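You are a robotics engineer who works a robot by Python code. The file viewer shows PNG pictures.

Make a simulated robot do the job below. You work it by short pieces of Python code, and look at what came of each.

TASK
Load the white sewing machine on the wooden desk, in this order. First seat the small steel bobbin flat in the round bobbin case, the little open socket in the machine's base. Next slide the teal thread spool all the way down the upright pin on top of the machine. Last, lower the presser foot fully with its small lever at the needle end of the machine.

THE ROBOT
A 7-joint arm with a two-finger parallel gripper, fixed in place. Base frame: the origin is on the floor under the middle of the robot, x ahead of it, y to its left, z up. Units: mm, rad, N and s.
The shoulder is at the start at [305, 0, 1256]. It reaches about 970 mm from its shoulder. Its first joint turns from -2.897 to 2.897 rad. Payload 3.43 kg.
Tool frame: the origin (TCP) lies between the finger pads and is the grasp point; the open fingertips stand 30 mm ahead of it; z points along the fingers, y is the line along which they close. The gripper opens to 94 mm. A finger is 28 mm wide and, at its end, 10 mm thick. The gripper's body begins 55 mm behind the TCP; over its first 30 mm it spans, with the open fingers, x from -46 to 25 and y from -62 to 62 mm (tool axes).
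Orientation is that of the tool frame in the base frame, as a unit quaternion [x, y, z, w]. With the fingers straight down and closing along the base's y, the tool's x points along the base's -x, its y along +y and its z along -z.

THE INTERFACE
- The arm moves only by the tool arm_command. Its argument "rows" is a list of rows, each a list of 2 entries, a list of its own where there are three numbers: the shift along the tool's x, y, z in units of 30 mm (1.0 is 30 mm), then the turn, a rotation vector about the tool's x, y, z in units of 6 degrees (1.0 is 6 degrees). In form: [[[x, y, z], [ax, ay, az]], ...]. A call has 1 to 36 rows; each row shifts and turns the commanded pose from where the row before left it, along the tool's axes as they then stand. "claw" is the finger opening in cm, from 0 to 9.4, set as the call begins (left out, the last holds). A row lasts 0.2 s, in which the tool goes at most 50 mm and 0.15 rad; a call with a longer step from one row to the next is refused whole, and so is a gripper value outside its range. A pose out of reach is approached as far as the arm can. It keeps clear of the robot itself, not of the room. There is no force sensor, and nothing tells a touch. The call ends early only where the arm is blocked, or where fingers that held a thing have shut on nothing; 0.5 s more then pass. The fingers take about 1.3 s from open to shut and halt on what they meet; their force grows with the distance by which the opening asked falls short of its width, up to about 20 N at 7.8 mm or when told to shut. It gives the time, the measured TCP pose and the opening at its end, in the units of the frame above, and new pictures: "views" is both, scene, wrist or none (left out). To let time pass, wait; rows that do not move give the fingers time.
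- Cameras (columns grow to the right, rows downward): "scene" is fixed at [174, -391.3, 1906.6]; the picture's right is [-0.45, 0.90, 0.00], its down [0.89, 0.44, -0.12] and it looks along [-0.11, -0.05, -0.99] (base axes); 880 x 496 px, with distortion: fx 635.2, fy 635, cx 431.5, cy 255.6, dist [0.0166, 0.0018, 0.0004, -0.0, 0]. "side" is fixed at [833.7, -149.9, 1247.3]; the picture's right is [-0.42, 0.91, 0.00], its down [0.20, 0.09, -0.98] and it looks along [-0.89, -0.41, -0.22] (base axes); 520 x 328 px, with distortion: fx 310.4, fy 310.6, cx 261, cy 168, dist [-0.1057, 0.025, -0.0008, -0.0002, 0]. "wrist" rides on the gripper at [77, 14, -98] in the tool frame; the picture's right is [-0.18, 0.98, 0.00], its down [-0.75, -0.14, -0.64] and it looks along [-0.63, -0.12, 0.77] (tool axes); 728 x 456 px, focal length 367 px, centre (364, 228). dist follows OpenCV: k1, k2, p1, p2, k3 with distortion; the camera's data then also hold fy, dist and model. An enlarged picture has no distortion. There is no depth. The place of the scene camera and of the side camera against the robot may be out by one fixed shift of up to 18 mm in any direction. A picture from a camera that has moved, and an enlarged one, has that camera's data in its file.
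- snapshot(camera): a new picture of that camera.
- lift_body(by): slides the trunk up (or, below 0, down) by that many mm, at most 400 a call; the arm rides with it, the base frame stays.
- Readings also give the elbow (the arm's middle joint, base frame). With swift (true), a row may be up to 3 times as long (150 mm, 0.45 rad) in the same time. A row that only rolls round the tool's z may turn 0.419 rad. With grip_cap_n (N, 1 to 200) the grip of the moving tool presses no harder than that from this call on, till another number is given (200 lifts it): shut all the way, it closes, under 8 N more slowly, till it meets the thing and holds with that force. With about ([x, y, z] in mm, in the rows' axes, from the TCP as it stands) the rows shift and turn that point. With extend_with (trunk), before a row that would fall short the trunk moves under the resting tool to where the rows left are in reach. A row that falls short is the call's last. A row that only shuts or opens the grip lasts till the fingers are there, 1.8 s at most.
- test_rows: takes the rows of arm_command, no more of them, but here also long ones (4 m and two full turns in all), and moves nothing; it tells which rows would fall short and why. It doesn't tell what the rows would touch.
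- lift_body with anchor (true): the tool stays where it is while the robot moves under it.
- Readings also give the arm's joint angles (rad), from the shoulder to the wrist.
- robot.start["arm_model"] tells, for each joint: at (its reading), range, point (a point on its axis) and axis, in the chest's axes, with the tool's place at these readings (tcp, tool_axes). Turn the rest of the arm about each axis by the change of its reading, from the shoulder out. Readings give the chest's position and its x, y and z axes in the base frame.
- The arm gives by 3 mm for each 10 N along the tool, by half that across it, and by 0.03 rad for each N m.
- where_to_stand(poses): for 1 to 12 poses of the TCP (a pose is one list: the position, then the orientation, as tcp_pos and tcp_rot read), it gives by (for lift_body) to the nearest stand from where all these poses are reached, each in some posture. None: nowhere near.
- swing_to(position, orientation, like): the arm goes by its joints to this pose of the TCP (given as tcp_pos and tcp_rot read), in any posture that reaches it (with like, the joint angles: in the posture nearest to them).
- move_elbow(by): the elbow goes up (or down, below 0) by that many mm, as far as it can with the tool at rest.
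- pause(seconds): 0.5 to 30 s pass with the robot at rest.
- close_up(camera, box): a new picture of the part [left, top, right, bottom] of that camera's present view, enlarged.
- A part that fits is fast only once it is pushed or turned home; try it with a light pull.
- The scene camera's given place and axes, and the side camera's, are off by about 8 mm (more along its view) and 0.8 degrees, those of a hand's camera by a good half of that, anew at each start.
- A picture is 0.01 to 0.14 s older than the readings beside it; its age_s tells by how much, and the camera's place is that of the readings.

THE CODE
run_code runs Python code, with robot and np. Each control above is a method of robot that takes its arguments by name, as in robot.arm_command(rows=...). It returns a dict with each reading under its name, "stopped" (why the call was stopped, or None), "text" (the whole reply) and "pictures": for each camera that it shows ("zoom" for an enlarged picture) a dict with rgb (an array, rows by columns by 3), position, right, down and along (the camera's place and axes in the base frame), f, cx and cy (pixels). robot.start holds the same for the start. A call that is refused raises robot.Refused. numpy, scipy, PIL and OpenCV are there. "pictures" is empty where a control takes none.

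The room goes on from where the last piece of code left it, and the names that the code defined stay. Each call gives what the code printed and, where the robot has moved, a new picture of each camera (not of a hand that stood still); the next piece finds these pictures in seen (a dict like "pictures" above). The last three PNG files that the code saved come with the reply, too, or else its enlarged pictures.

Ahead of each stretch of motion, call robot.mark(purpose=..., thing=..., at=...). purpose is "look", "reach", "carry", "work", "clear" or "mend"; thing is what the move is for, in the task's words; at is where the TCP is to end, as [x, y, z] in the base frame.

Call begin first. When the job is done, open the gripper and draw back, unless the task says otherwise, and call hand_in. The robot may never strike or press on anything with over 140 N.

Request:
begin()

```text
The code runs in /workdir/runs/start0.
clock: 0.0
tcp_pos: [254.1, -357.5, 1280.9]
tcp_rot: [0.001, 1.0, 0.0, -0.001]
opening: 94.1
joint angles: [0.67, 1.848, 1.063, 2.161, 1.044, 1.81, 0.175]
elbow: [580.9, -263.8, 1384.7]
trunk travel left (down, up): [-371.0, 119.0]
chest position: [307.3, -2.7, 1255.7]
chest axes: [[1.0, -0.0004, -0.0012], [0.0004, 1.0, 0.0006], [0.0012, -0.0006, 1.0]]
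at 0 s; pictures: scene, wrist, side
```

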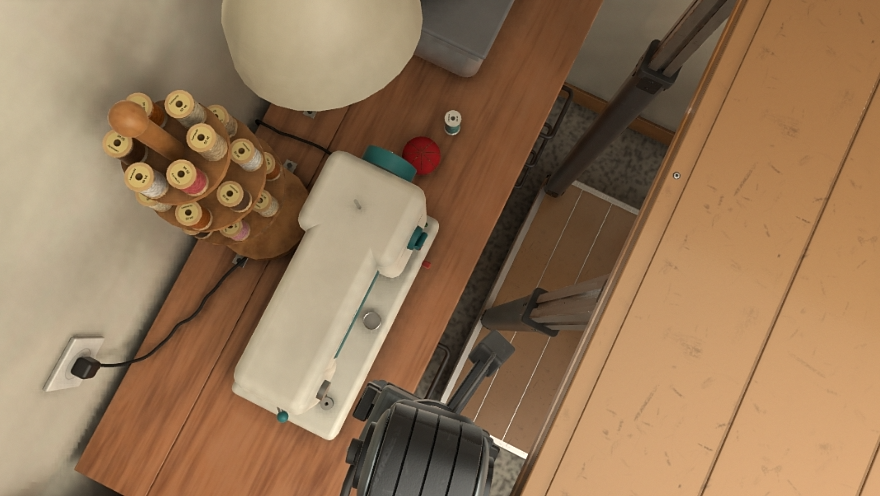

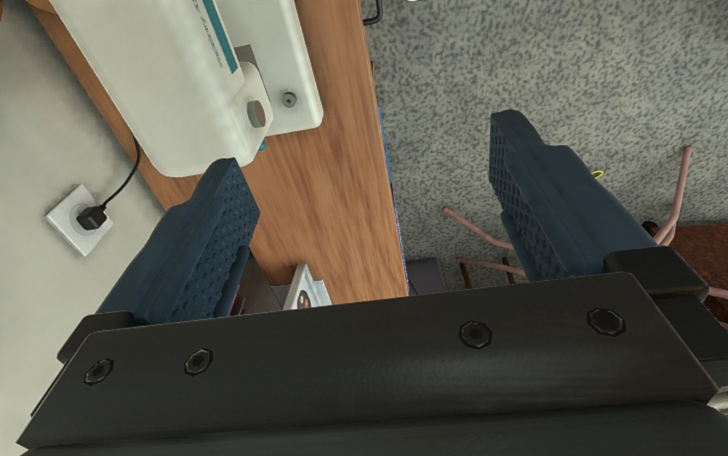

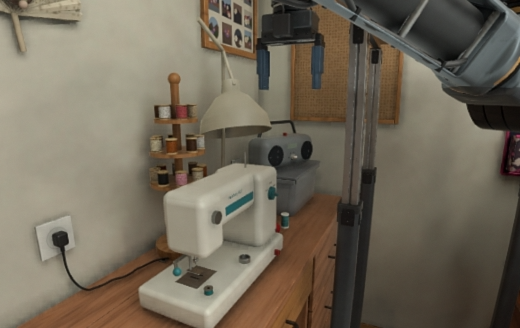

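```python
import json
print(robot.start.keys())
print(robot.start['arm_model'])
for k,v in robot.start['pictures'].items():
    print(k,{a:b for a,b in v.items() if a!='rgb'})
print(robot.start['text'])
z1=robot.close_up(camera='scene',box=[260,290,420,450])
z2=robot.close_up(camera='side',box=[140,200,280,320])
z3=robot.close_up(camera='side',box=[210,140,320,250])
for z in (z1,z2,z3):
    v=z['pictures']['zoom']; print(v['rgb'].shape,{a:b for a,b in v.items() if a!='rgb'})
```

```text
dict_keys(['stopped', 'text', 'clock', 'tcp_pos', 'tcp_rot', 'opening', 'joint angles', 'elbow', 'trunk travel left (down, up)', 'chest position', 'chest axes', 'pictures', 'arm_model'])
{'at': [0.66968, 1.84813, 1.06238, 2.16142, 1.04423, 1.80956, 0.17418], 'range': [[-2.86234, 2.86234], [-1.46608, 2.16421], [-2.56563, 2.56563], [0.03491, 2.56563], [-2.86234, 2.86234], [-2.00713, 2.00713], [-3.00197, 3.00197]], 'point': [[-1.7, 0.8, 101.2], [-1.6, 0.8, 1.2], [89.5, -71.3, 34.5], [276.8, -263.1, 130.3], [177.7, -314.7, 176.3], [-54.8, -355.4, 233.5], [-54.7, -355.4, 163.5]], 'axis': [[0.0012, -0.0006, -1.0], [-0.6207, -0.7841, -0.0003], [0.7538, -0.5968, 0.2751], [-0.1136, -0.5307, -0.8399], [-0.9574, -0.1675, 0.2353], [0.1725, -0.985, 0.0007], [0.0013, -0.0005, -1.0]], 'slides': [False, False, False, False, False, False, False], 'tcp': [-54.6, -355.5, 28.5], 'tool_axes': [[-1.0, 0.0008, -0.0013], [0.0008, 1.0, -0.0005], [0.0013, -0.0005, -1.0]]}
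scene {'position': array([ 174. , -391.3, 1906.6]), 'right': array([-0.4451,  0.8955,  0.    ]), 'down': array([ 0.8887,  0.4418, -0.1223]), 'along': array([-0.1095, -0.0544, -0.9925]), 'f': 635.2, 'cx': 431.5, 'cy': 255.6, 'fy': 635.0, 'dist': array([ 0.0166,  0.0018,  0.0004, -0.    ,  0.    ]), 'model': 'radial', 'age_s': 0.067}
wrist {'position': array([ 176.1, -343.4, 1379.1]), 'right': array([1.856e-01, 9.826e-01, 2.000e-04]), 'down': array([ 0.7545, -0.1426,  0.6407]), 'along': array([ 0.6296, -0.1188, -0.7678]), 'f': 367.0, 'cx': 364.0, 'cy': 228.0, 'age_s': 0.022}
side {'position': array([ 833.7, -149.9, 1247.3]), 'right': array([-0.417 ,  0.9089,  0.    ]), 'down': array([ 0.2008,  0.0921, -0.9753]), 'along': array([-0.8864, -0.4067, -0.221 ]), 'f': 310.4, 'cx': 261.0, 'cy': 168.0, 'fy': 310.6, 'dist': array([-0.1057,  0.025 , -0.0008, -0.0002,  0.    ]), 'model': 'radial', 'age_s': 0.116}
clock: 0.0
tcp_pos: [254.1, -357.5, 1280.9]
tcp_rot: [0.001, 1.0, 0.0, -0.001]
opening: 94.1
joint angles: [0.67, 1.848, 1.063, 2.161, 1.044, 1.81, 0.175]
elbow: [580.9, -263.8, 1384.7]
trunk travel left (down, up): [-371.0, 119.0]
chest position: [307.3, -2.7, 1255.7]
chest axes: [[1.0, -0.0004, -0.0012], [0.0004, 1.0, 0.0006], [0.0012, -0.0006, 1.0]]
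(497, 880, 3) {'position': array([ 174. , -391.3, 1906.6]), 'right': array([-0.4451,  0.8955,  0.    ]), 'down': array([ 0.8887,  0.4418, -0.1223]), 'along': array([-0.1095, -0.0544, -0.9925]), 'f': 1978.0, 'cx': 724.5, 'cy': -107.2, 'age_s': 0.067}
(327, 520, 3) {'position': array([ 833.7, -149.9, 1247.3]), 'right': array([-0.417 ,  0.9089,  0.    ]), 'down': array([ 0.2008,  0.0921, -0.9753]), 'along': array([-0.8864, -0.4067, -0.221 ]), 'f': 803.7, 'cx': 397.9, 'cy': -83.2, 'age_s': 0.116}
(327, 520, 3) {'position': array([ 833.7, -149.9, 1247.3]), 'right': array([-0.417 ,  0.9089,  0.    ]), 'down': array([ 0.2008,  0.0921, -0.9753]), 'along': array([-0.8864, -0.4067, -0.221 ]), 'f': 915.1, 'cx': 247.9, 'cy': 82.7, 'age_s': 0.116}
at 0 s; pictures: 002_zoom.png, 003_zoom.png, 004_zoom.png
```

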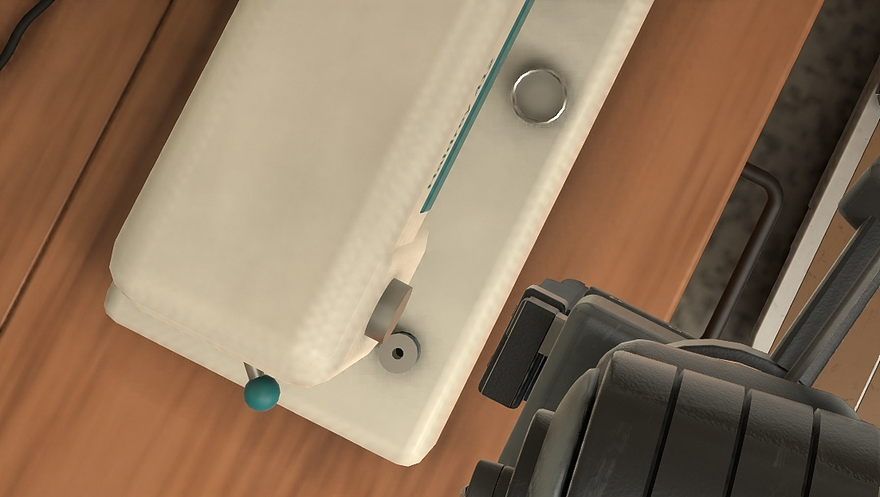

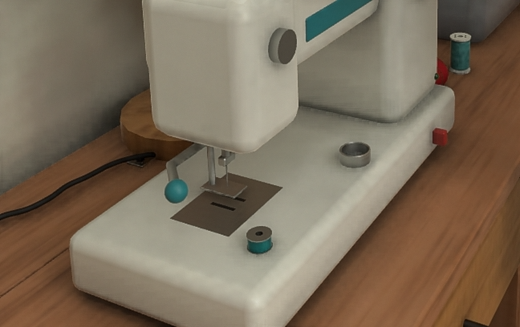

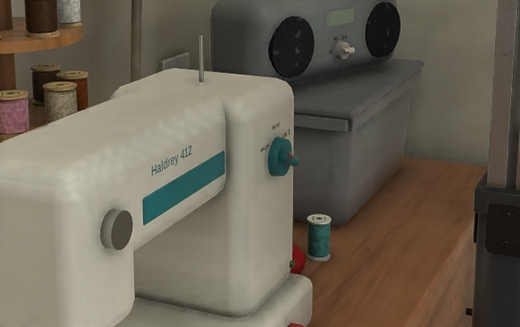

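```python
import cv2
from PIL import Image
from scipy.spatial.transform import Rotation as Rot
def ray(c,u,v):
    if 'dist' in c and c.get('dist') is not None:
        K=np.array([[c['f'],0,c['cx']],[0,c.get('fy',c['f']),c['cy']],[0,0,1]])
        x,y=cv2.undistortPoints(np.array([[[u,v]]],float),K,np.array(c['dist'],float))[0,0]
    else:
        x=(u-c['cx'])/c['f'];y=(v-c['cy'])/c['f']
    d=np.array(c['right'])*x+np.array(c['down'])*y+np.array(c['along'])
    return np.array(c['position'],float),d/np.linalg.norm(d)
def tri(*rs):
    A=np.zeros((3,3));b=np.zeros(3)
    for p,d in rs:
        M=np.eye(3)-np.outer(d,d);A+=M;b+=M@p
    X=np.linalg.solve(A,b)
    return X,[np.linalg.norm(np.cross(X-p,d)) for p,d in rs]
def proj(c,X):
    d=np.array(X,float)-c['position'];z=d@c['along'];x=d@c['right']/z;y=d@c['down']/z
    if 'dist' in c and c.get('dist') is not None:
        k1,k2,p1,p2,k3=c['dist'];r=x*x+y*y;s=1+k1*r+k2*r*r+k3*r**3
        x,y=x*s+2*p1*x*y+p2*(r+2*x*x),y*s+p1*(r+2*y*y)+2*p2*x*y
    return np.array([c['cx']+c['f']*x,c['cy']+c.get('fy',c['f'])*y])
def onz(r,z):
    p,d=r;return p+d*(z-p[2])/d[2]
def zoom(cam,u,v,w,name=None):
    W,H={'scene':(880,496),'side':(520,328),'wrist':(728,456)}[cam]
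    h=w*H/W
    c=robot.close_up(camera=cam,box=[u-w/2,v-h/2,u+w/2,v+h/2])['pictures']['zoom']
    if name: Image.fromarray(c['rgb']).save(name+'.png')
    return c
np.set_printoptions(precision=2,suppress=True)
Z={}
Z['sb']=zoom('scene',327,403,100)
Z['sc']=zoom('scene',372,320,100)
Z['ss']=zoom('scene',452,123,100)
Z['sp']=zoom('scene',358,205,100)
Z['sl']=zoom('scene',283,415,100)
Z['db']=zoom('side',208,290,60)
Z['dc']=zoom('side',245,259,60)
Z['ds']=zoom('side',285,220,60)
Z['dp']=zoom('side',245,160,60)
Z['dl']=zoom('side',185,268,60)
a=np.vstack([np.hstack([Z['sb']['rgb'],Z['sc']['rgb']]),np.hstack([Z['ss']['rgb'],Z['sp']['rgb']])])
Image.fromarray(a).save('a.png')
print([ (k,v['rgb'].shape) for k,v in Z.items()])
a=np.vstack([np.hstack([Z['db']['rgb'],Z['dc']['rgb'],Z['dl']['rgb']]),np.hstack([Z['ds']['rgb'],Z['dp']['rgb'],Z['dl']['rgb']])])
Image.fromarray(a).save('b.png')
Image.fromarray(Z['sl']['rgb']).save('c.png')
```

```text
[('sb', (497, 880, 3)), ('sc', (497, 880, 3)), ('ss', (497, 880, 3)), ('sp', (497, 880, 3)), ('sl', (497, 880, 3)), ('db', (327, 520, 3)), ('dc', (327, 520, 3)), ('ds', (327, 520, 3)), ('dp', (327, 520, 3)), ('dl', (327, 520, 3))]
at 0 s; pictures: a.png, b.png, c.png
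```

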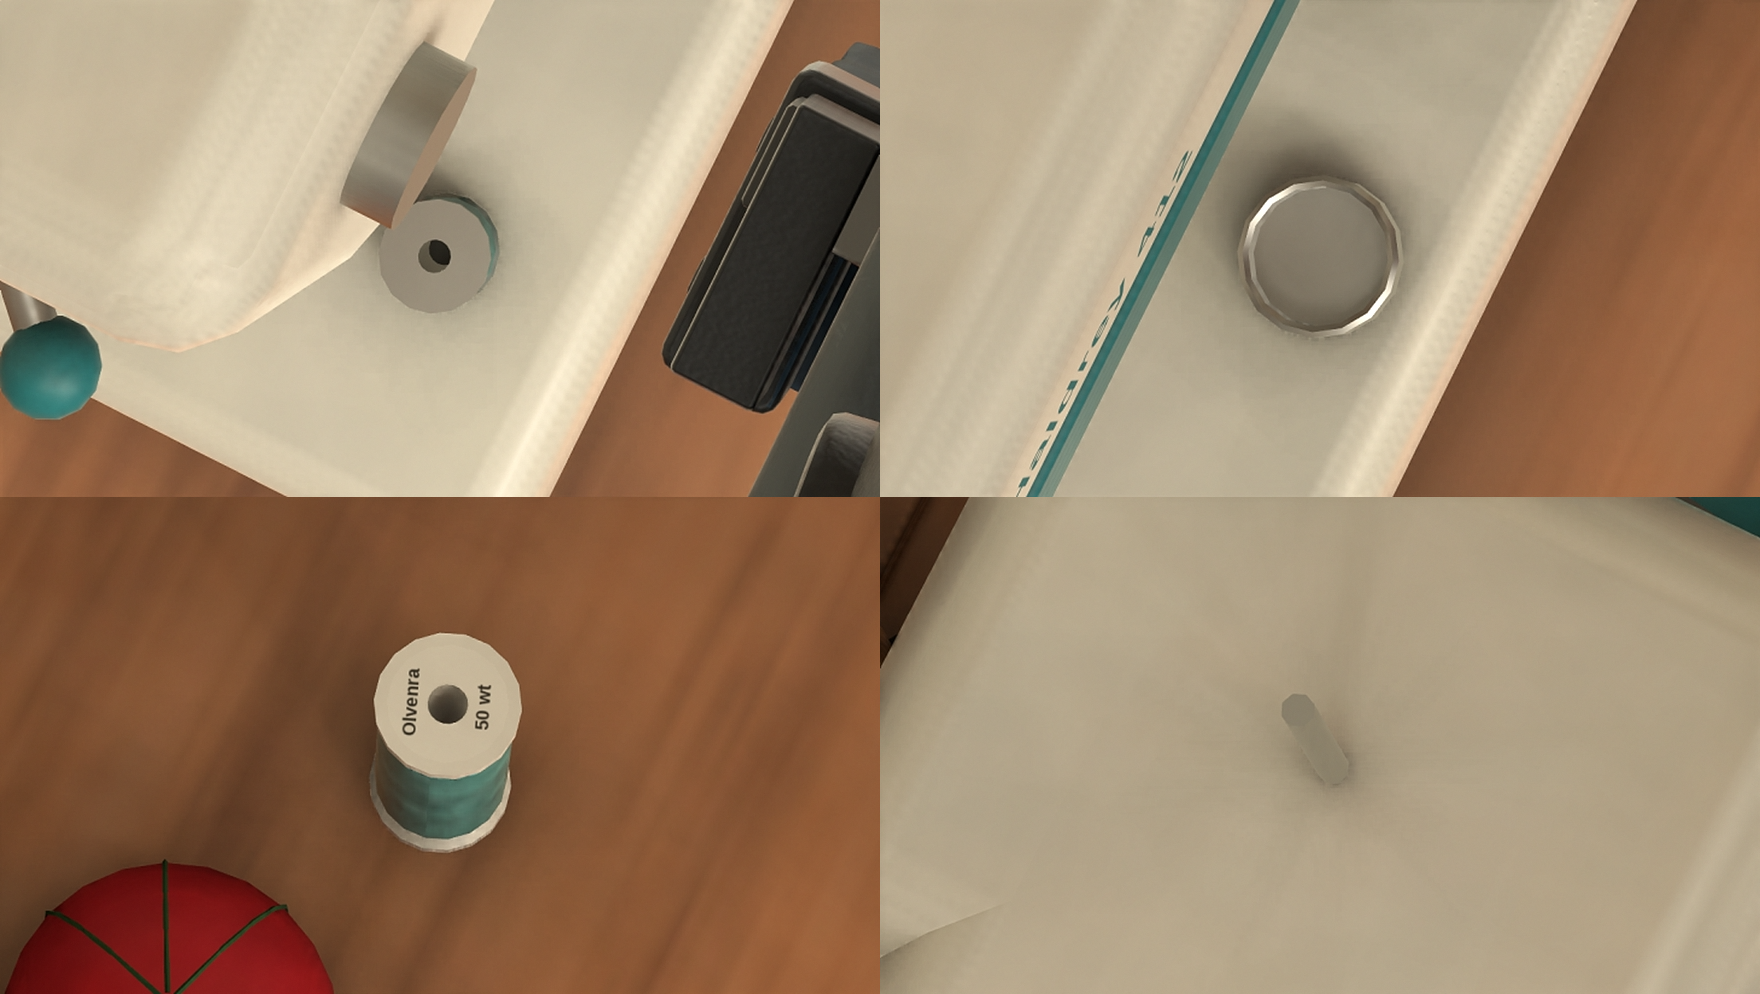

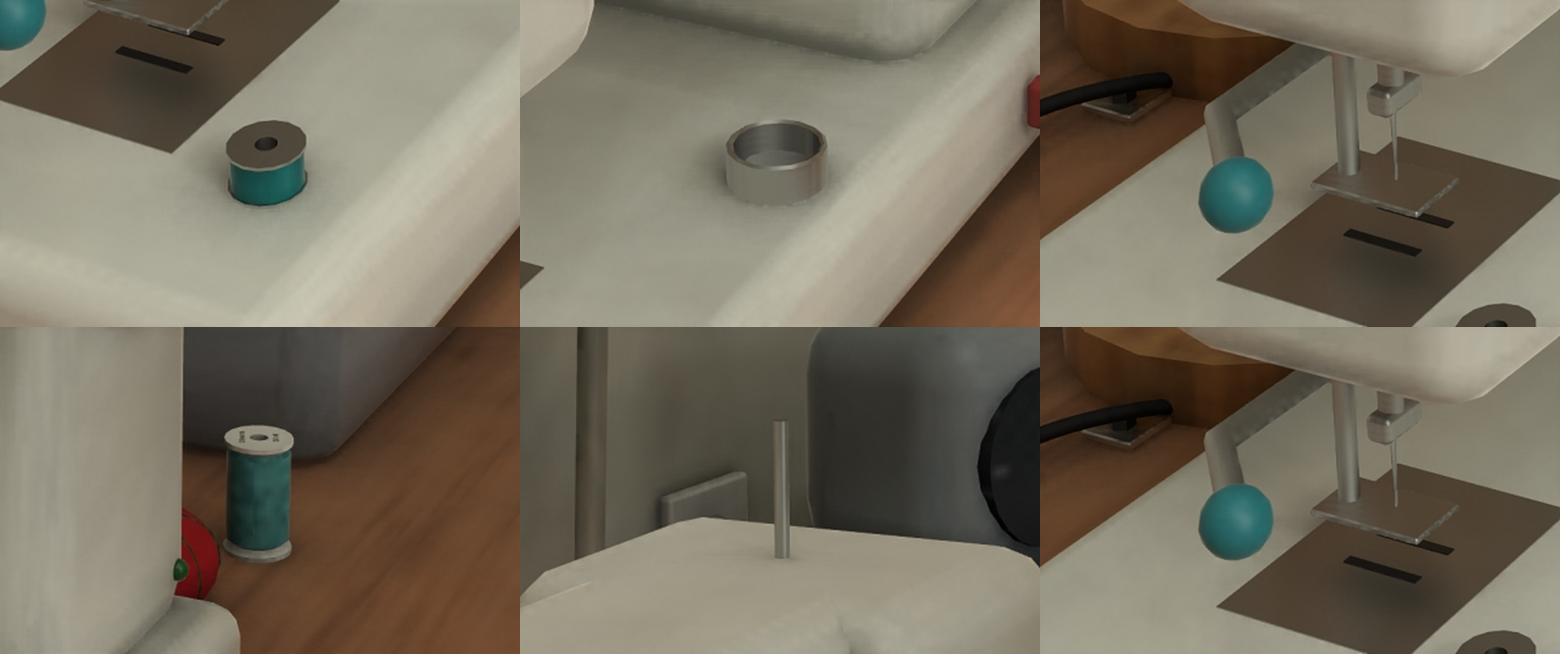

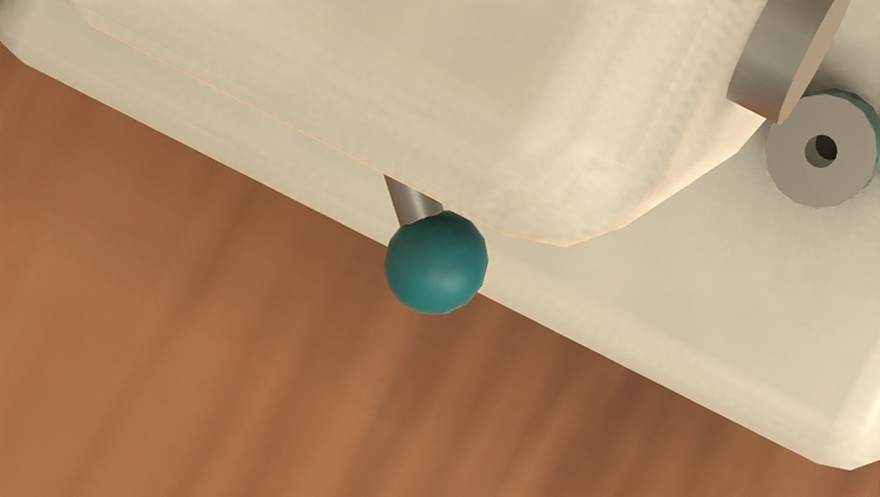

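```python
P={}
obs={'bob':[('sb',434,256),('db',266,144)],
'case':[('sc',1320-880,257),('dc',777-520,144)],
'spool':[('ss',448,704-497),('ds',259,437-327)],
'pintop':[('sp',1298-880,710-497),('dp',780-520,421-327)],
'pinbot':[('sp',1333-880,769-497),('dp',782-520,557-327)],
'ball':[('sl',436,262),('dl',1236-1040,195)],
'knob':[('sb',433,147)],}
for k,o in obs.items():
    if len(o)>1:
        P[k],e=tri(*[ray(Z[a],u,v) for a,u,v in o]);print(k,P[k],np.array(e))
for k,c,w in [('bob','sb',113),('case','sc',163),('spool','ss',147),('pintop','sp',33),('ball','sl',103)]:
    print(k,w/Z[c]['f']*((P[k]-Z[c]['position'])@Z[c]['along']))
Z['w0']=zoom('wrist',275,115,130,'a')
Z['sf']=zoom('side',290,50,130,'b')
Z['sh']=zoom('scene',430,400,260,'c')
```

```text
bob [ 351.49 -494.91  850.32] [0.78 0.78]
case [ 198.58 -488.26  850.79] [0.52 0.52]
spool [-180.06 -521.34  829.76] [3.6 3.6]
pintop [  64.1  -554.45 1097.48] [1.36 1.36]
pinbot [  63.75 -554.56 1051.59] [1.43 1.43]
ball [ 390.88 -542.44  898.57] [1.51 1.51]
bob 20.865936312443367
case 30.637017914331086
spool 29.316648648549062
pintop 4.8611193450826224
ball 18.11750389810823
at 0 s; pictures: a.png, b.png, c.png
```

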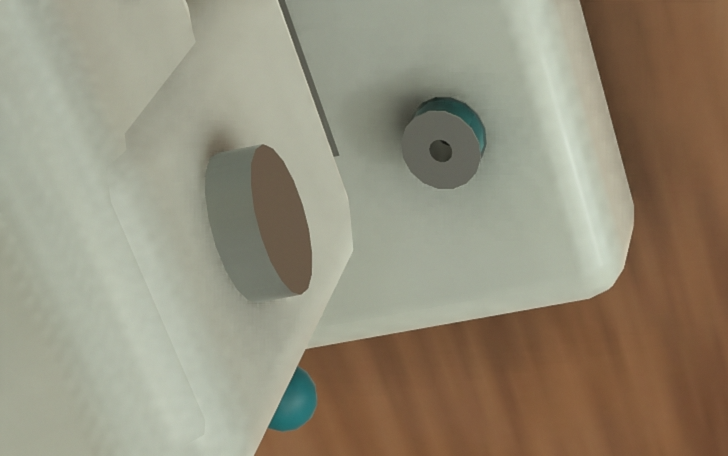

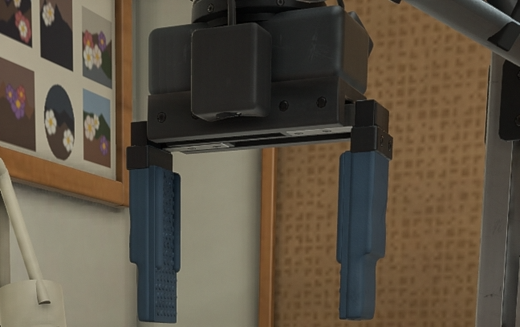

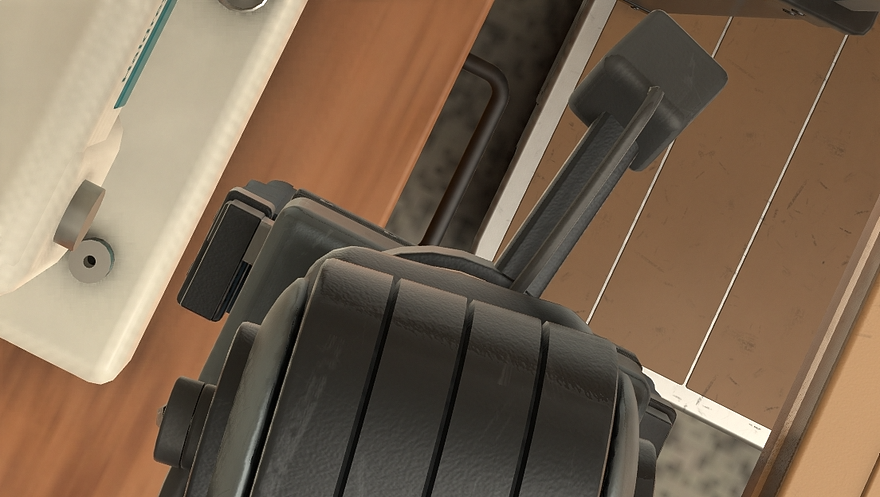

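```python
Z['wl']=zoom('wrist',210,230,260,'a')
Z['wr']=zoom('wrist',530,190,300,'b')
Z['dm']=zoom('side',215,240,260)
Image.fromarray(Z['dm']['rgb']).resize((1560,981),Image.BICUBIC).save('c.png')
print(tri(ray(Z['w0'],441,151),ray(Z['sb'],434,256),ray(Z['db'],266,144)))
print(tri(ray(Z['w0'],441,151),ray(Z['db'],266,144)))
S0=robot.start['pictures']
print(tri(ray(S0['scene'],541,311),ray(S0['side'],349,213)))
print(tri(ray(S0['scene'],657,68),ray(S0['side'],368,174)))
```

```text
(array([ 352.51, -492.39,  850.7 ]), [np.float64(4.116129197719817), np.float64(2.329520789870009), np.float64(2.4807031477153023)])
(array([ 353.88, -490.78,  851.88]), [np.float64(3.007912174701954), np.float64(3.0079121747018207)])
(array([  70.87, -257.27,  962.13]), [np.float64(3.7831559634660454), np.float64(3.78315596346605)])
(array([-344.86, -255.97,  970.57]), [np.float64(5.852862108613287), np.float64(5.852862108613268)])
at 0 s; pictures: a.png, b.png, c.png
```

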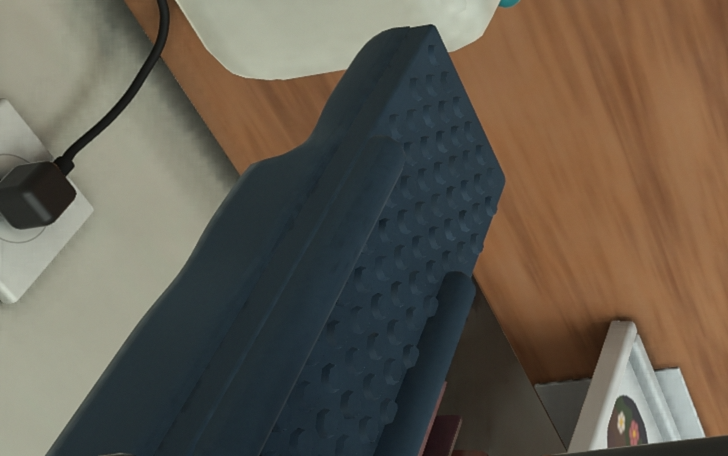

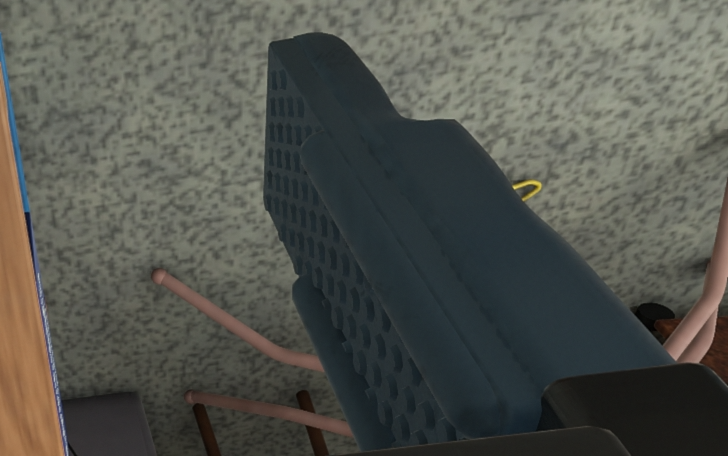

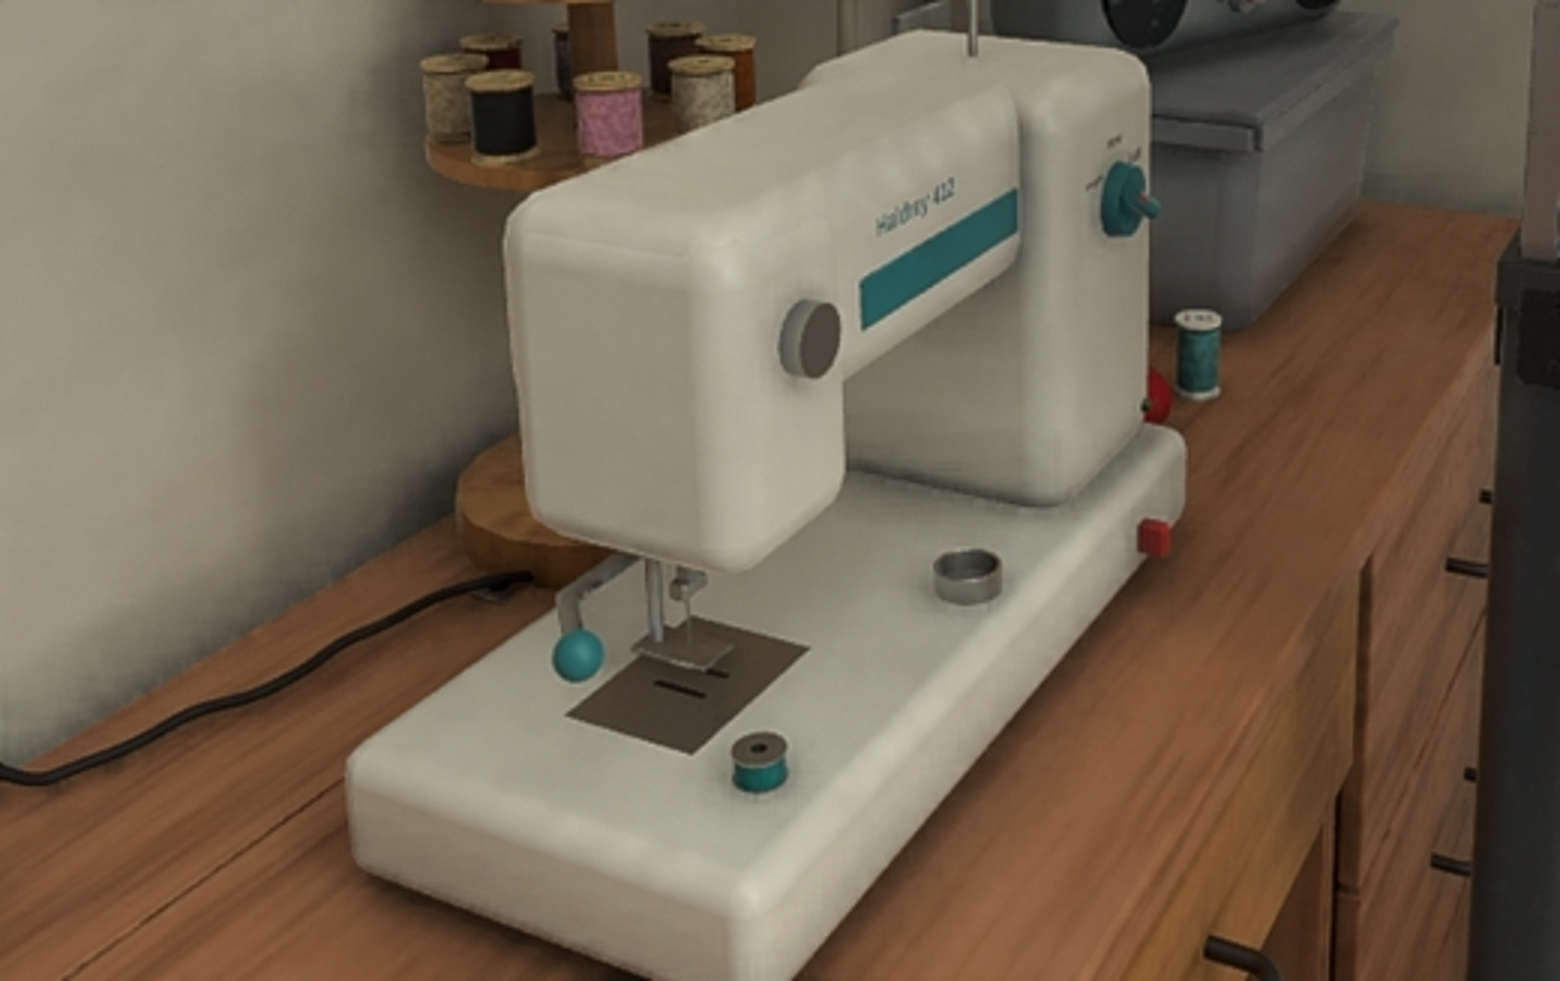

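```python
def TR(r): return np.array(r['tcp_pos'],float),Rot.from_quat(r['tcp_rot']).as_matrix()
p0,R0=TR(robot.start)
def toolray(c,u,v,p,R):
    o,d=ray(c,u,v);return R.T@(o-p),R.T@d
def onax(r,i,val):
    p,d=r;return p+d*(val-p[i])/d[i]
for c,y,pts in [('wl',-47,[(433,25),(505,181),(372,137),(474,272),(404,146)]),('wr',47,[(270,42),(264,203),(300,150),(317,131),(300,277)])]:
    for u,v in pts: print(c,u,v,onax(toolray(Z[c],u,v,p0,R0),1,y))
c=Z['wl'];print(R0.T@(c['position']-p0),R0.T@c['right'],R0.T@c['down'],R0.T@c['along'])
# side camera: projection of finger tip corners
for x in (-14,14):
  for y in (-57,-47,47,57):
    print(x,y,proj(Z['sf'],p0+R0@np.array([x,y,30])))
def dm(u,v): return ray(Z['dm'],(u+.5)/3-.5,(v+.5)/3-.5)
print('knob',tri(dm(818,340),ray(Z['sb'],433,147)))
c1=z1['pictures']['zoom']
print('label',tri(dm(861,283),ray(c1,421,211)),tri(dm(863,331),ray(c1,428,210)))
print('red',tri(dm(1155,537),ray(S0['scene'],427,264)))
print('dial',tri(dm(1150,207),ray(S0['scene'],424,237)))
print('base corner',onz(ray(c1,415,463),835),onz(ray(c1,106,312),835),onz(ray(c1,652,0),835))
print('bobbin bottom',onax(ray(Z['db'],268,183),0,351.5),'case bottom',onax(ray(Z['dc'],778-520,181),0,198.6))
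print('spool bottom',onax(ray(Z['ds'],258,550-327),0,-180), onax(ray(Z['ds'],259,437-327),0,-180))
for u,v in [(567,715),(692,753),(808,648)]: print('plate',onz(dm(u,v),839))
```

```text
wl 433 25 [ 19.37 -47.    26.12]
wl 505 181 [ -7.71 -47.    25.98]
wl 372 137 [ 19.37 -47.    -0.16]
wl 474 272 [ -7.96 -47.     5.84]
wl 404 146 [ 14.22 -47.     5.1 ]
wr 270 42 [21.4  47.   21.54]
wr 264 203 [-5.35 47.   21.56]
wr 300 150 [13.22 47.    5.69]
wr 317 131 [19.22 47.   -0.23]
wr 300 277 [-5.25 47.    2.12]
[ 78.22  13.94 -98.04] [-0.18  0.98 -0.  ] [-0.75 -0.14 -0.64] [-0.63 -0.12  0.77]
-14 -57 [137.6  347.07]
-14 -47 [155.05 347.02]
-14 47 [331.39 346.53]
-14 57 [351.57 346.48]
14 -57 [159.53 347.23]
14 -47 [176.43 347.19]
14 47 [346.76 346.74]
14 57 [366.2  346.69]
knob (array([ 311.66, -488.69,  999.83]), [np.float64(1.1838614732613835), np.float64(1.1838614732612018)])
label (array([ 264.78, -499.11, 1005.28]), [np.float64(0.3352435851090946), np.float64(0.3352435851092795)]) (array([ 264.93, -498.77,  985.05]), [np.float64(0.25405988460722917), np.float64(0.25405988460694057)])
red (array([  69.21, -450.42,  810.86]), [np.float64(1.4890676526461109), np.float64(1.4890676526463051)])
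dial (array([  51.35, -462.63,  980.38]), [np.float64(1.7611395083202408), np.float64(1.761139508320388)])
base corner [ 399.56 -461.33  835.  ] [ 403.41 -644.66  835.  ] [ 125.71 -459.17  835.  ]
bobbin bottom [ 351.5  -495.73  838.58] case bottom [ 198.6  -487.49  838.58]
spool bottom [-180.   -517.    778.16] [-180.   -517.49  830.26]
plate [ 350.53 -588.25  839.  ]
plate [ 350.28 -528.09  839.  ]
plate [ 269.39 -527.7   839.  ]
at 0 s; pictures: none, as the robot has not moved
```

```python
AM=robot.start['arm_model']
def fk(q,chest):
    pts=[np.array(p,float) for p in AM['point']]+[np.array(AM['tcp'],float)]
    axs=[np.array(a,float)/np.linalg.norm(a) for a in AM['axis']]
    R=np.array(AM['tool_axes'],float).T
    for i in range(7):
        Q=Rot.from_rotvec(axs[i]*(q[i]-AM['at'][i])).as_matrix()
        for j in range(i+1,8): pts[j]=pts[i]+Q@(pts[j]-pts[i])
        for j in range(i+1,7): axs[j]=Q@axs[j]
        R=Q@R
    return np.array(pts)+chest,R,axs
def frame(z,x):
    z=np.array(z,float);z/=np.linalg.norm(z);x=np.array(x,float);x-=z*(x@z);x/=np.linalg.norm(x)
    return np.column_stack([x,np.cross(z,x),z])
def rows_of(p,R,poses):
    rows=[]
    for q,Q in poses:
        rows.append([(R.T@(q-p)/30).tolist(),(Rot.from_matrix(R.T@Q).as_rotvec()/np.radians(6)).tolist()]);p,R=q,Q
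    return rows
def line(p,R,q,Q,step=35,ang=0.11,n=None):
    rv=Rot.from_matrix(R.T@Q).as_rotvec()
    n=n or int(max(1,np.ceil(np.linalg.norm(q-p)/step),np.ceil(np.linalg.norm(rv)/ang)))
    return [(p+(q-p)*t,R@Rot.from_rotvec(rv*t).as_matrix()) for t in np.arange(1,n+1)/n]
def pose7(p,R): return list(map(float,p))+Rot.from_matrix(R).as_quat().tolist()
for th in (45,55):
  s,c=np.sin(np.radians(th)),np.cos(np.radians(th))
  for nm,xs in (('A',1),('B',-1)):
    Rg=frame([0,-s,-c],[0,xs*c,-xs*s])
    a=np.array([352,-400,960.]);b=np.array([352,-483,870.]);d=np.array([198,-476,880.])
    rows=rows_of(p0,R0,[(a,Rg),(b,Rg),(d,Rg)])
    print(th,nm,robot.test_rows(rows=rows)['text'])
    print(robot.where_to_stand(poses=[pose7(x,Rg) for x in (a,b,d)])['text'])
```

```text
45 A would fall short: row 1, 2, 3 (row 1: joint 4 at its end (1 is at the shoulder); short by 140.0 mm and 0.716 rad; another posture of the arm reaches the last pose; with extend_with the robot looks for a place from which the rows are in reach)
by: 0.0
45 B would fall short: row 1, 2, 3 (row 1: joint 4 at its end (1 is at the shoulder); short by 140.0 mm and 0.716 rad; another posture of the arm reaches the last pose; with extend_with the robot looks for a place from which the rows are in reach)
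by: 0.0
55 A would fall short: row 1, 2, 3 (row 1: the arm would meet the robot's body; short by 280.0 mm and 1.484 rad; another posture of the arm reaches the last pose; with extend_with the robot looks for a place from which the rows are in reach)
by: 0.0
55 B would fall short: row 1, 2, 3 (row 1: the arm would meet the robot's body; short by 281.0 mm and 1.484 rad; another posture of the arm reaches the last pose; with extend_with the robot looks for a place from which the rows are in reach)
by: 0.0
at 0 s; pictures: scene, wrist, side
```

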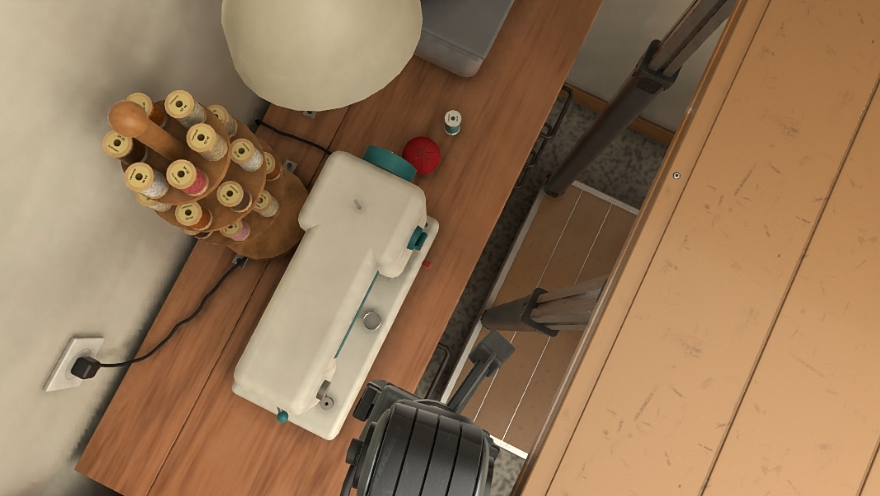

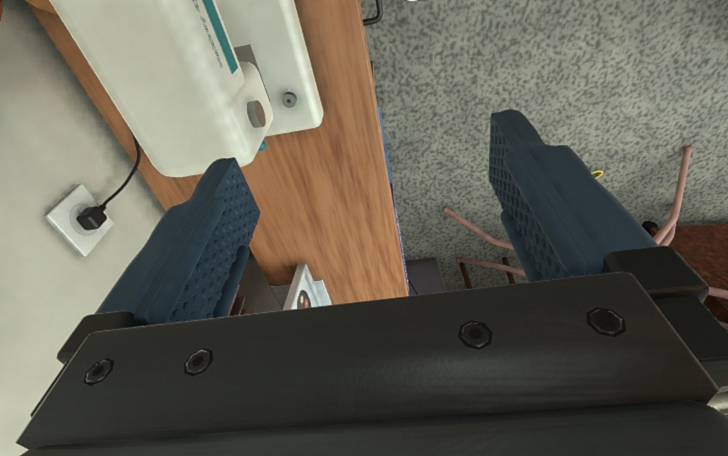

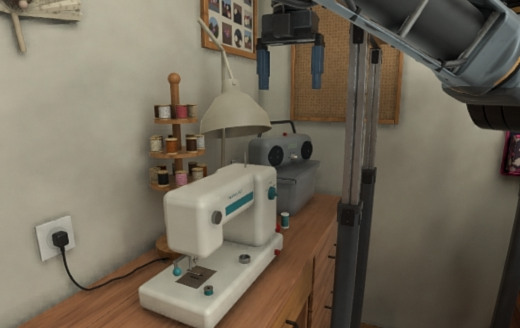

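```python
def RA(th,az=0):
    s,c=np.sin(np.radians(th)),np.cos(np.radians(th))
    return Rot.from_euler('z',az,degrees=True).as_matrix()@frame([0,-s,-c],[0,c,-s])
print(RA(0,90),R0)
from scipy.interpolate import PchipInterpolator, CubicSpline
def path(keys,step=38,ang=0.12,ease=True):
    # keys: [x,y,z,tilt,az]; smooth path through them
    K=np.array(keys,float)
    d=[max(np.linalg.norm(b[:3]-a[:3])/step,np.linalg.norm(Rot.from_matrix(RA(*a[3:]).T@RA(*b[3:])).as_rotvec())/ang,1e-3) for a,b in zip(K[:-1],K[1:])]
    t=np.r_[0,np.cumsum(d)]
    f=PchipInterpolator(t,K) 
    tt=np.linspace(0,t[-1],400);V=f(tt)
    ds=[max(np.linalg.norm(b[:3]-a[:3])/step,np.radians(np.linalg.norm(b[3:]-a[3:]))/ang,1e-6) for a,b in zip(V[:-1],V[1:])]
    s=np.r_[0,np.cumsum(ds)]
    n=int(np.ceil(s[-1]+(1 if ease else 0)))
    w=np.ones(n)
    if ease and n>=3: w[0]=w[-1]=0.5
    ss=np.cumsum(w)/w.sum()*s[-1]
    V=f(np.interp(ss,s,tt))
    return [(v[:3],RA(*v[3:])) for v in V]
for keys in ([[*p0,0,90],[320,-400,1090,15,40],[352,-420,950,45,0],[352,-483,870,45,0],[198,-476,880,45,0]],
             [[*p0,0,90],[352,-420,950,45,0],[352,-483,870,45,0],[198,-476,880,45,0]]):
    ps=path(keys);print(len(ps),robot.test_rows(rows=rows_of(p0,R0,ps)))
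```

```text
[[-1.  0.  0.]
 [ 0.  1.  0.]
 [ 0.  0. -1.]] [[-1.  0. -0.]
 [ 0.  1.  0.]
 [ 0. -0. -1.]]
24 {'stopped': None, 'text': 'would fall short: row 18, 19, 20, 21, 22, 23 (row 18: joint 5 at its end (1 is at the shoulder); short by 37.0 mm and 0.0 rad; another posture of the arm reaches the last pose; with extend_with the robot looks for a place from which the rows are in reach)', 'would fall short': 'row 18, 19, 20, 21, 22, 23 (row 18: joint 5 at its end (1 is at the shoulder); short by 37.0 mm and 0.0 rad; another posture of the arm reaches the last pose; with extend_with the robot looks for a place from which the rows are in reach)', 'pictures': {}}
25 {'stopped': None, 'text': "would fall short: row 6, 7, 8, 9, 10, 11, 12, 13, 14, 15, 16, 17 (row 6: the arm would meet the robot's body; short by 11.0 mm and 0.087 rad; another posture of the arm reaches the last pose; with extend_with the robot looks for a place from which the rows are in reach)", 'would fall short': "row 6, 7, 8, 9, 10, 11, 12, 13, 14, 15, 16, 17 (row 6: the arm would meet the robot's body; short by 11.0 mm and 0.087 rad; another posture of the arm reaches the last pose; with extend_with the robot looks for a place from which the rows are in reach)", 'pictures': {}}
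at 0 s; pictures: scene, wrist, side
```

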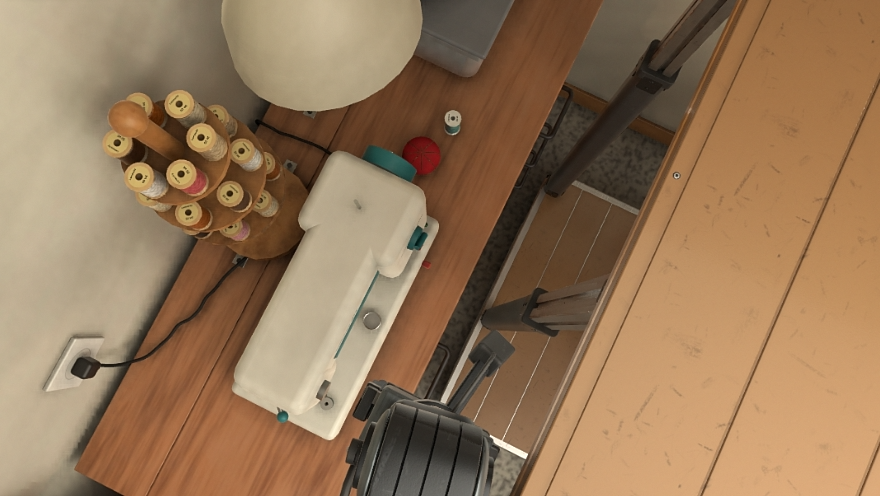

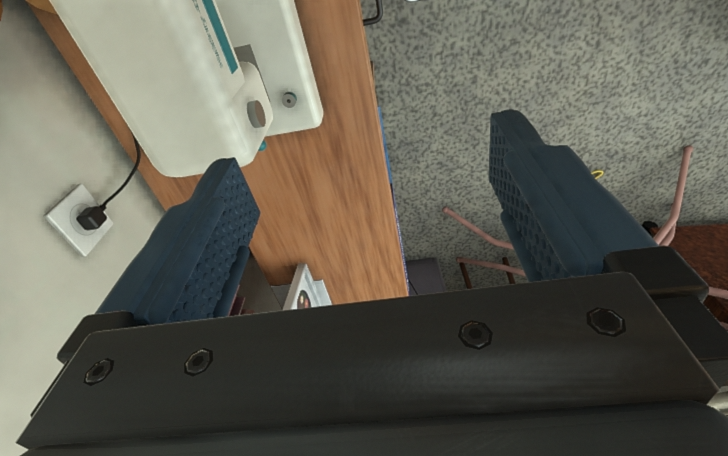

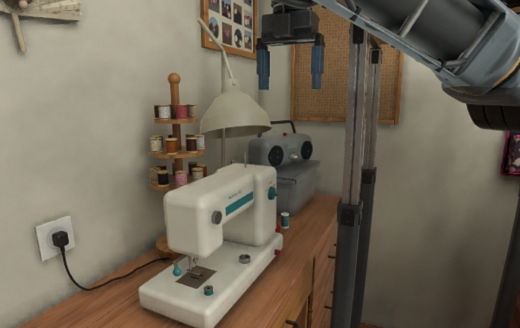

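```python
LIM=np.array(AM['range'])
def ik(q,p,R,chest,it=60):
    q=np.array(q,float)
    for _ in range(it):
        pts,Q,axs=fk(q,chest)
        e=np.r_[(p-pts[7])/300,Rot.from_matrix(R@Q.T).as_rotvec()]
        if np.linalg.norm(e)<1e-4:break
        J=np.array([np.r_[np.cross(axs[i],pts[7]-pts[i])/300,axs[i]] for i in range(7)]).T
        dq=J.T@np.linalg.solve(J@J.T+1e-3*np.eye(6),e)
        dq*=min(1,0.3/np.abs(dq).max())
        q=np.clip(q+dq,LIM[:,0],LIM[:,1])
    return q,np.linalg.norm(e)
def sim(q,poses,chest,every=3):
    for i,(p,R) in enumerate(poses):
        q,e=ik(q,p,R,chest)
        if i%every==0 or i==len(poses)-1:
            pts=fk(q,chest)[0];print(i,p.round(0),q,round(e,3),'elb',pts[3].round(0),'wr',pts[5].round(0))
    return q
q0=np.array(robot.start['joint angles']);ch0=np.array(robot.start['chest position'])
keys=[[*p0,0,90],[320,-400,1090,15,40],[352,-420,950,45,0],[352,-483,870,45,0],[198,-476,880,45,0]]
q=sim(q0,path(keys),ch0)
for pz,R in [([-180,-519,830],RA(0,0)),([-180,-519,830],RA(0,90)),([-180,-519,830],RA(0,-90)),([-175,-510,825],RA(45,-45)),([-175,-510,825],RA(45,-30)),([-175,-510,825],RA(45,0)),([-175,-510,825],RA(30,-45)),([-175,-510,825],RA(60,-45))]:
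    print(robot.where_to_stand(poses=[pose7(pz,R)])['text'],robot.where_to_stand(poses=[pose7(pz,R),pose7([64,-554,1160],R)])['text'])
```

```text
0 [ 259. -361. 1268.] [0.66 1.81 1.08 2.18 1.08 1.81 0.23] 0.0 elb [ 589. -267. 1372.] wr [ 258. -361. 1473.]
3 [ 287. -379. 1193.] [0.64 1.66 1.21 2.26 1.31 1.86 0.6 ] 0.0 elb [ 604. -270. 1309.] wr [ 272. -372. 1397.]
6 [ 311. -394. 1123.] [0.6  1.56 1.36 2.33 1.59 1.84 0.95] 0.0 elb [ 618. -260. 1262.] wr [ 281. -368. 1324.]
9 [ 328. -404. 1063.] [0.53 1.51 1.54 2.42 1.92 1.75 1.26] 0.0 elb [ 634. -237. 1232.] wr [ 292. -344. 1256.]
12 [ 341. -408. 1024.] [0.42 1.48 1.74 2.53 2.31 1.59 1.49] 0.0 elb [ 656. -201. 1215.] wr [ 312. -304. 1198.]
15 [ 352. -417.  966.] [0.27 1.41 2.03 2.52 2.82 1.29 1.68] 0.0 elb [ 677. -139. 1175.] wr [ 350. -273. 1112.]
18 [ 352. -477.  877.] [0.21 1.06 2.01 2.23 2.86 1.17 2.01] 0.08 elb [ 633. -109. 1045.] wr [ 352. -332. 1022.]
21 [ 252. -480.  875.] [0.75 1.43 2.21 2.21 2.86 1.28 1.29] 0.084 elb [ 573. -295. 1177.] wr [ 252. -335. 1020.]
23 [ 198. -476.  880.] [0.95 1.48 2.22 2.2  2.86 1.36 1.15] 0.0 elb [ 513. -344. 1197.] wr [ 198. -331. 1025.]
by: -200.0 by: -100.0
by: -200.0 by: -100.0
by: -200.0 by: -100.0
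by: -100.0 by: -100.0
by: -100.0 by: -100.0
by: -200.0 by: -200.0
by: -100.0 by: -100.0
by: 0.0 by: 0.0
at 0 s; pictures: scene, wrist, side
```

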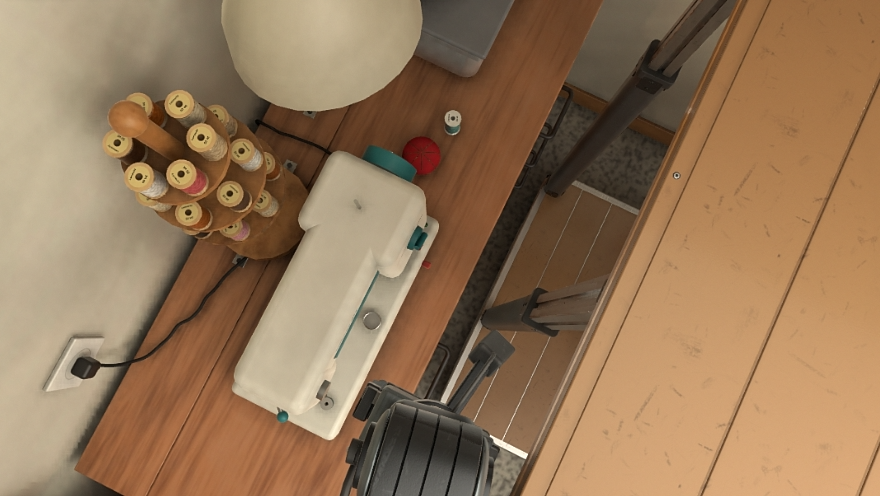

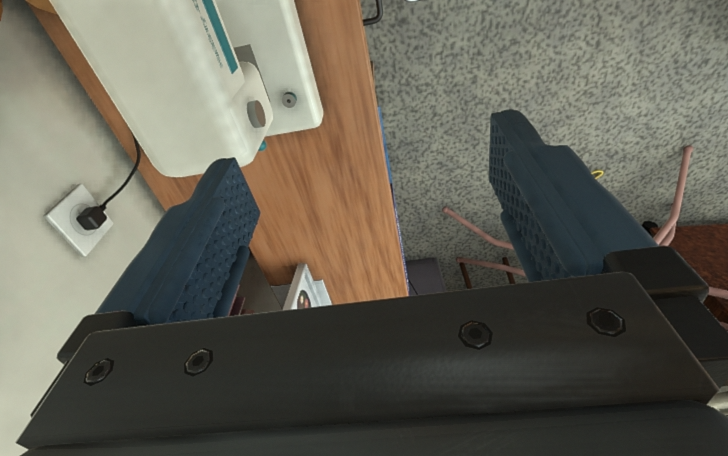

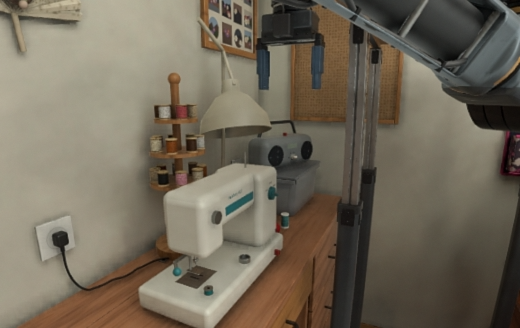

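```python
Z['s2']=zoom('scene',400,130,440,'a')
Z['d2']=zoom('side',265,150,260)
Image.fromarray(Z['d2']['rgb']).resize((1560,981),Image.BICUBIC).save('b.png')
Z['s3']=zoom('scene',560,300,260,'c')
```

```text
at 0 s; pictures: a.png, b.png, c.png
```

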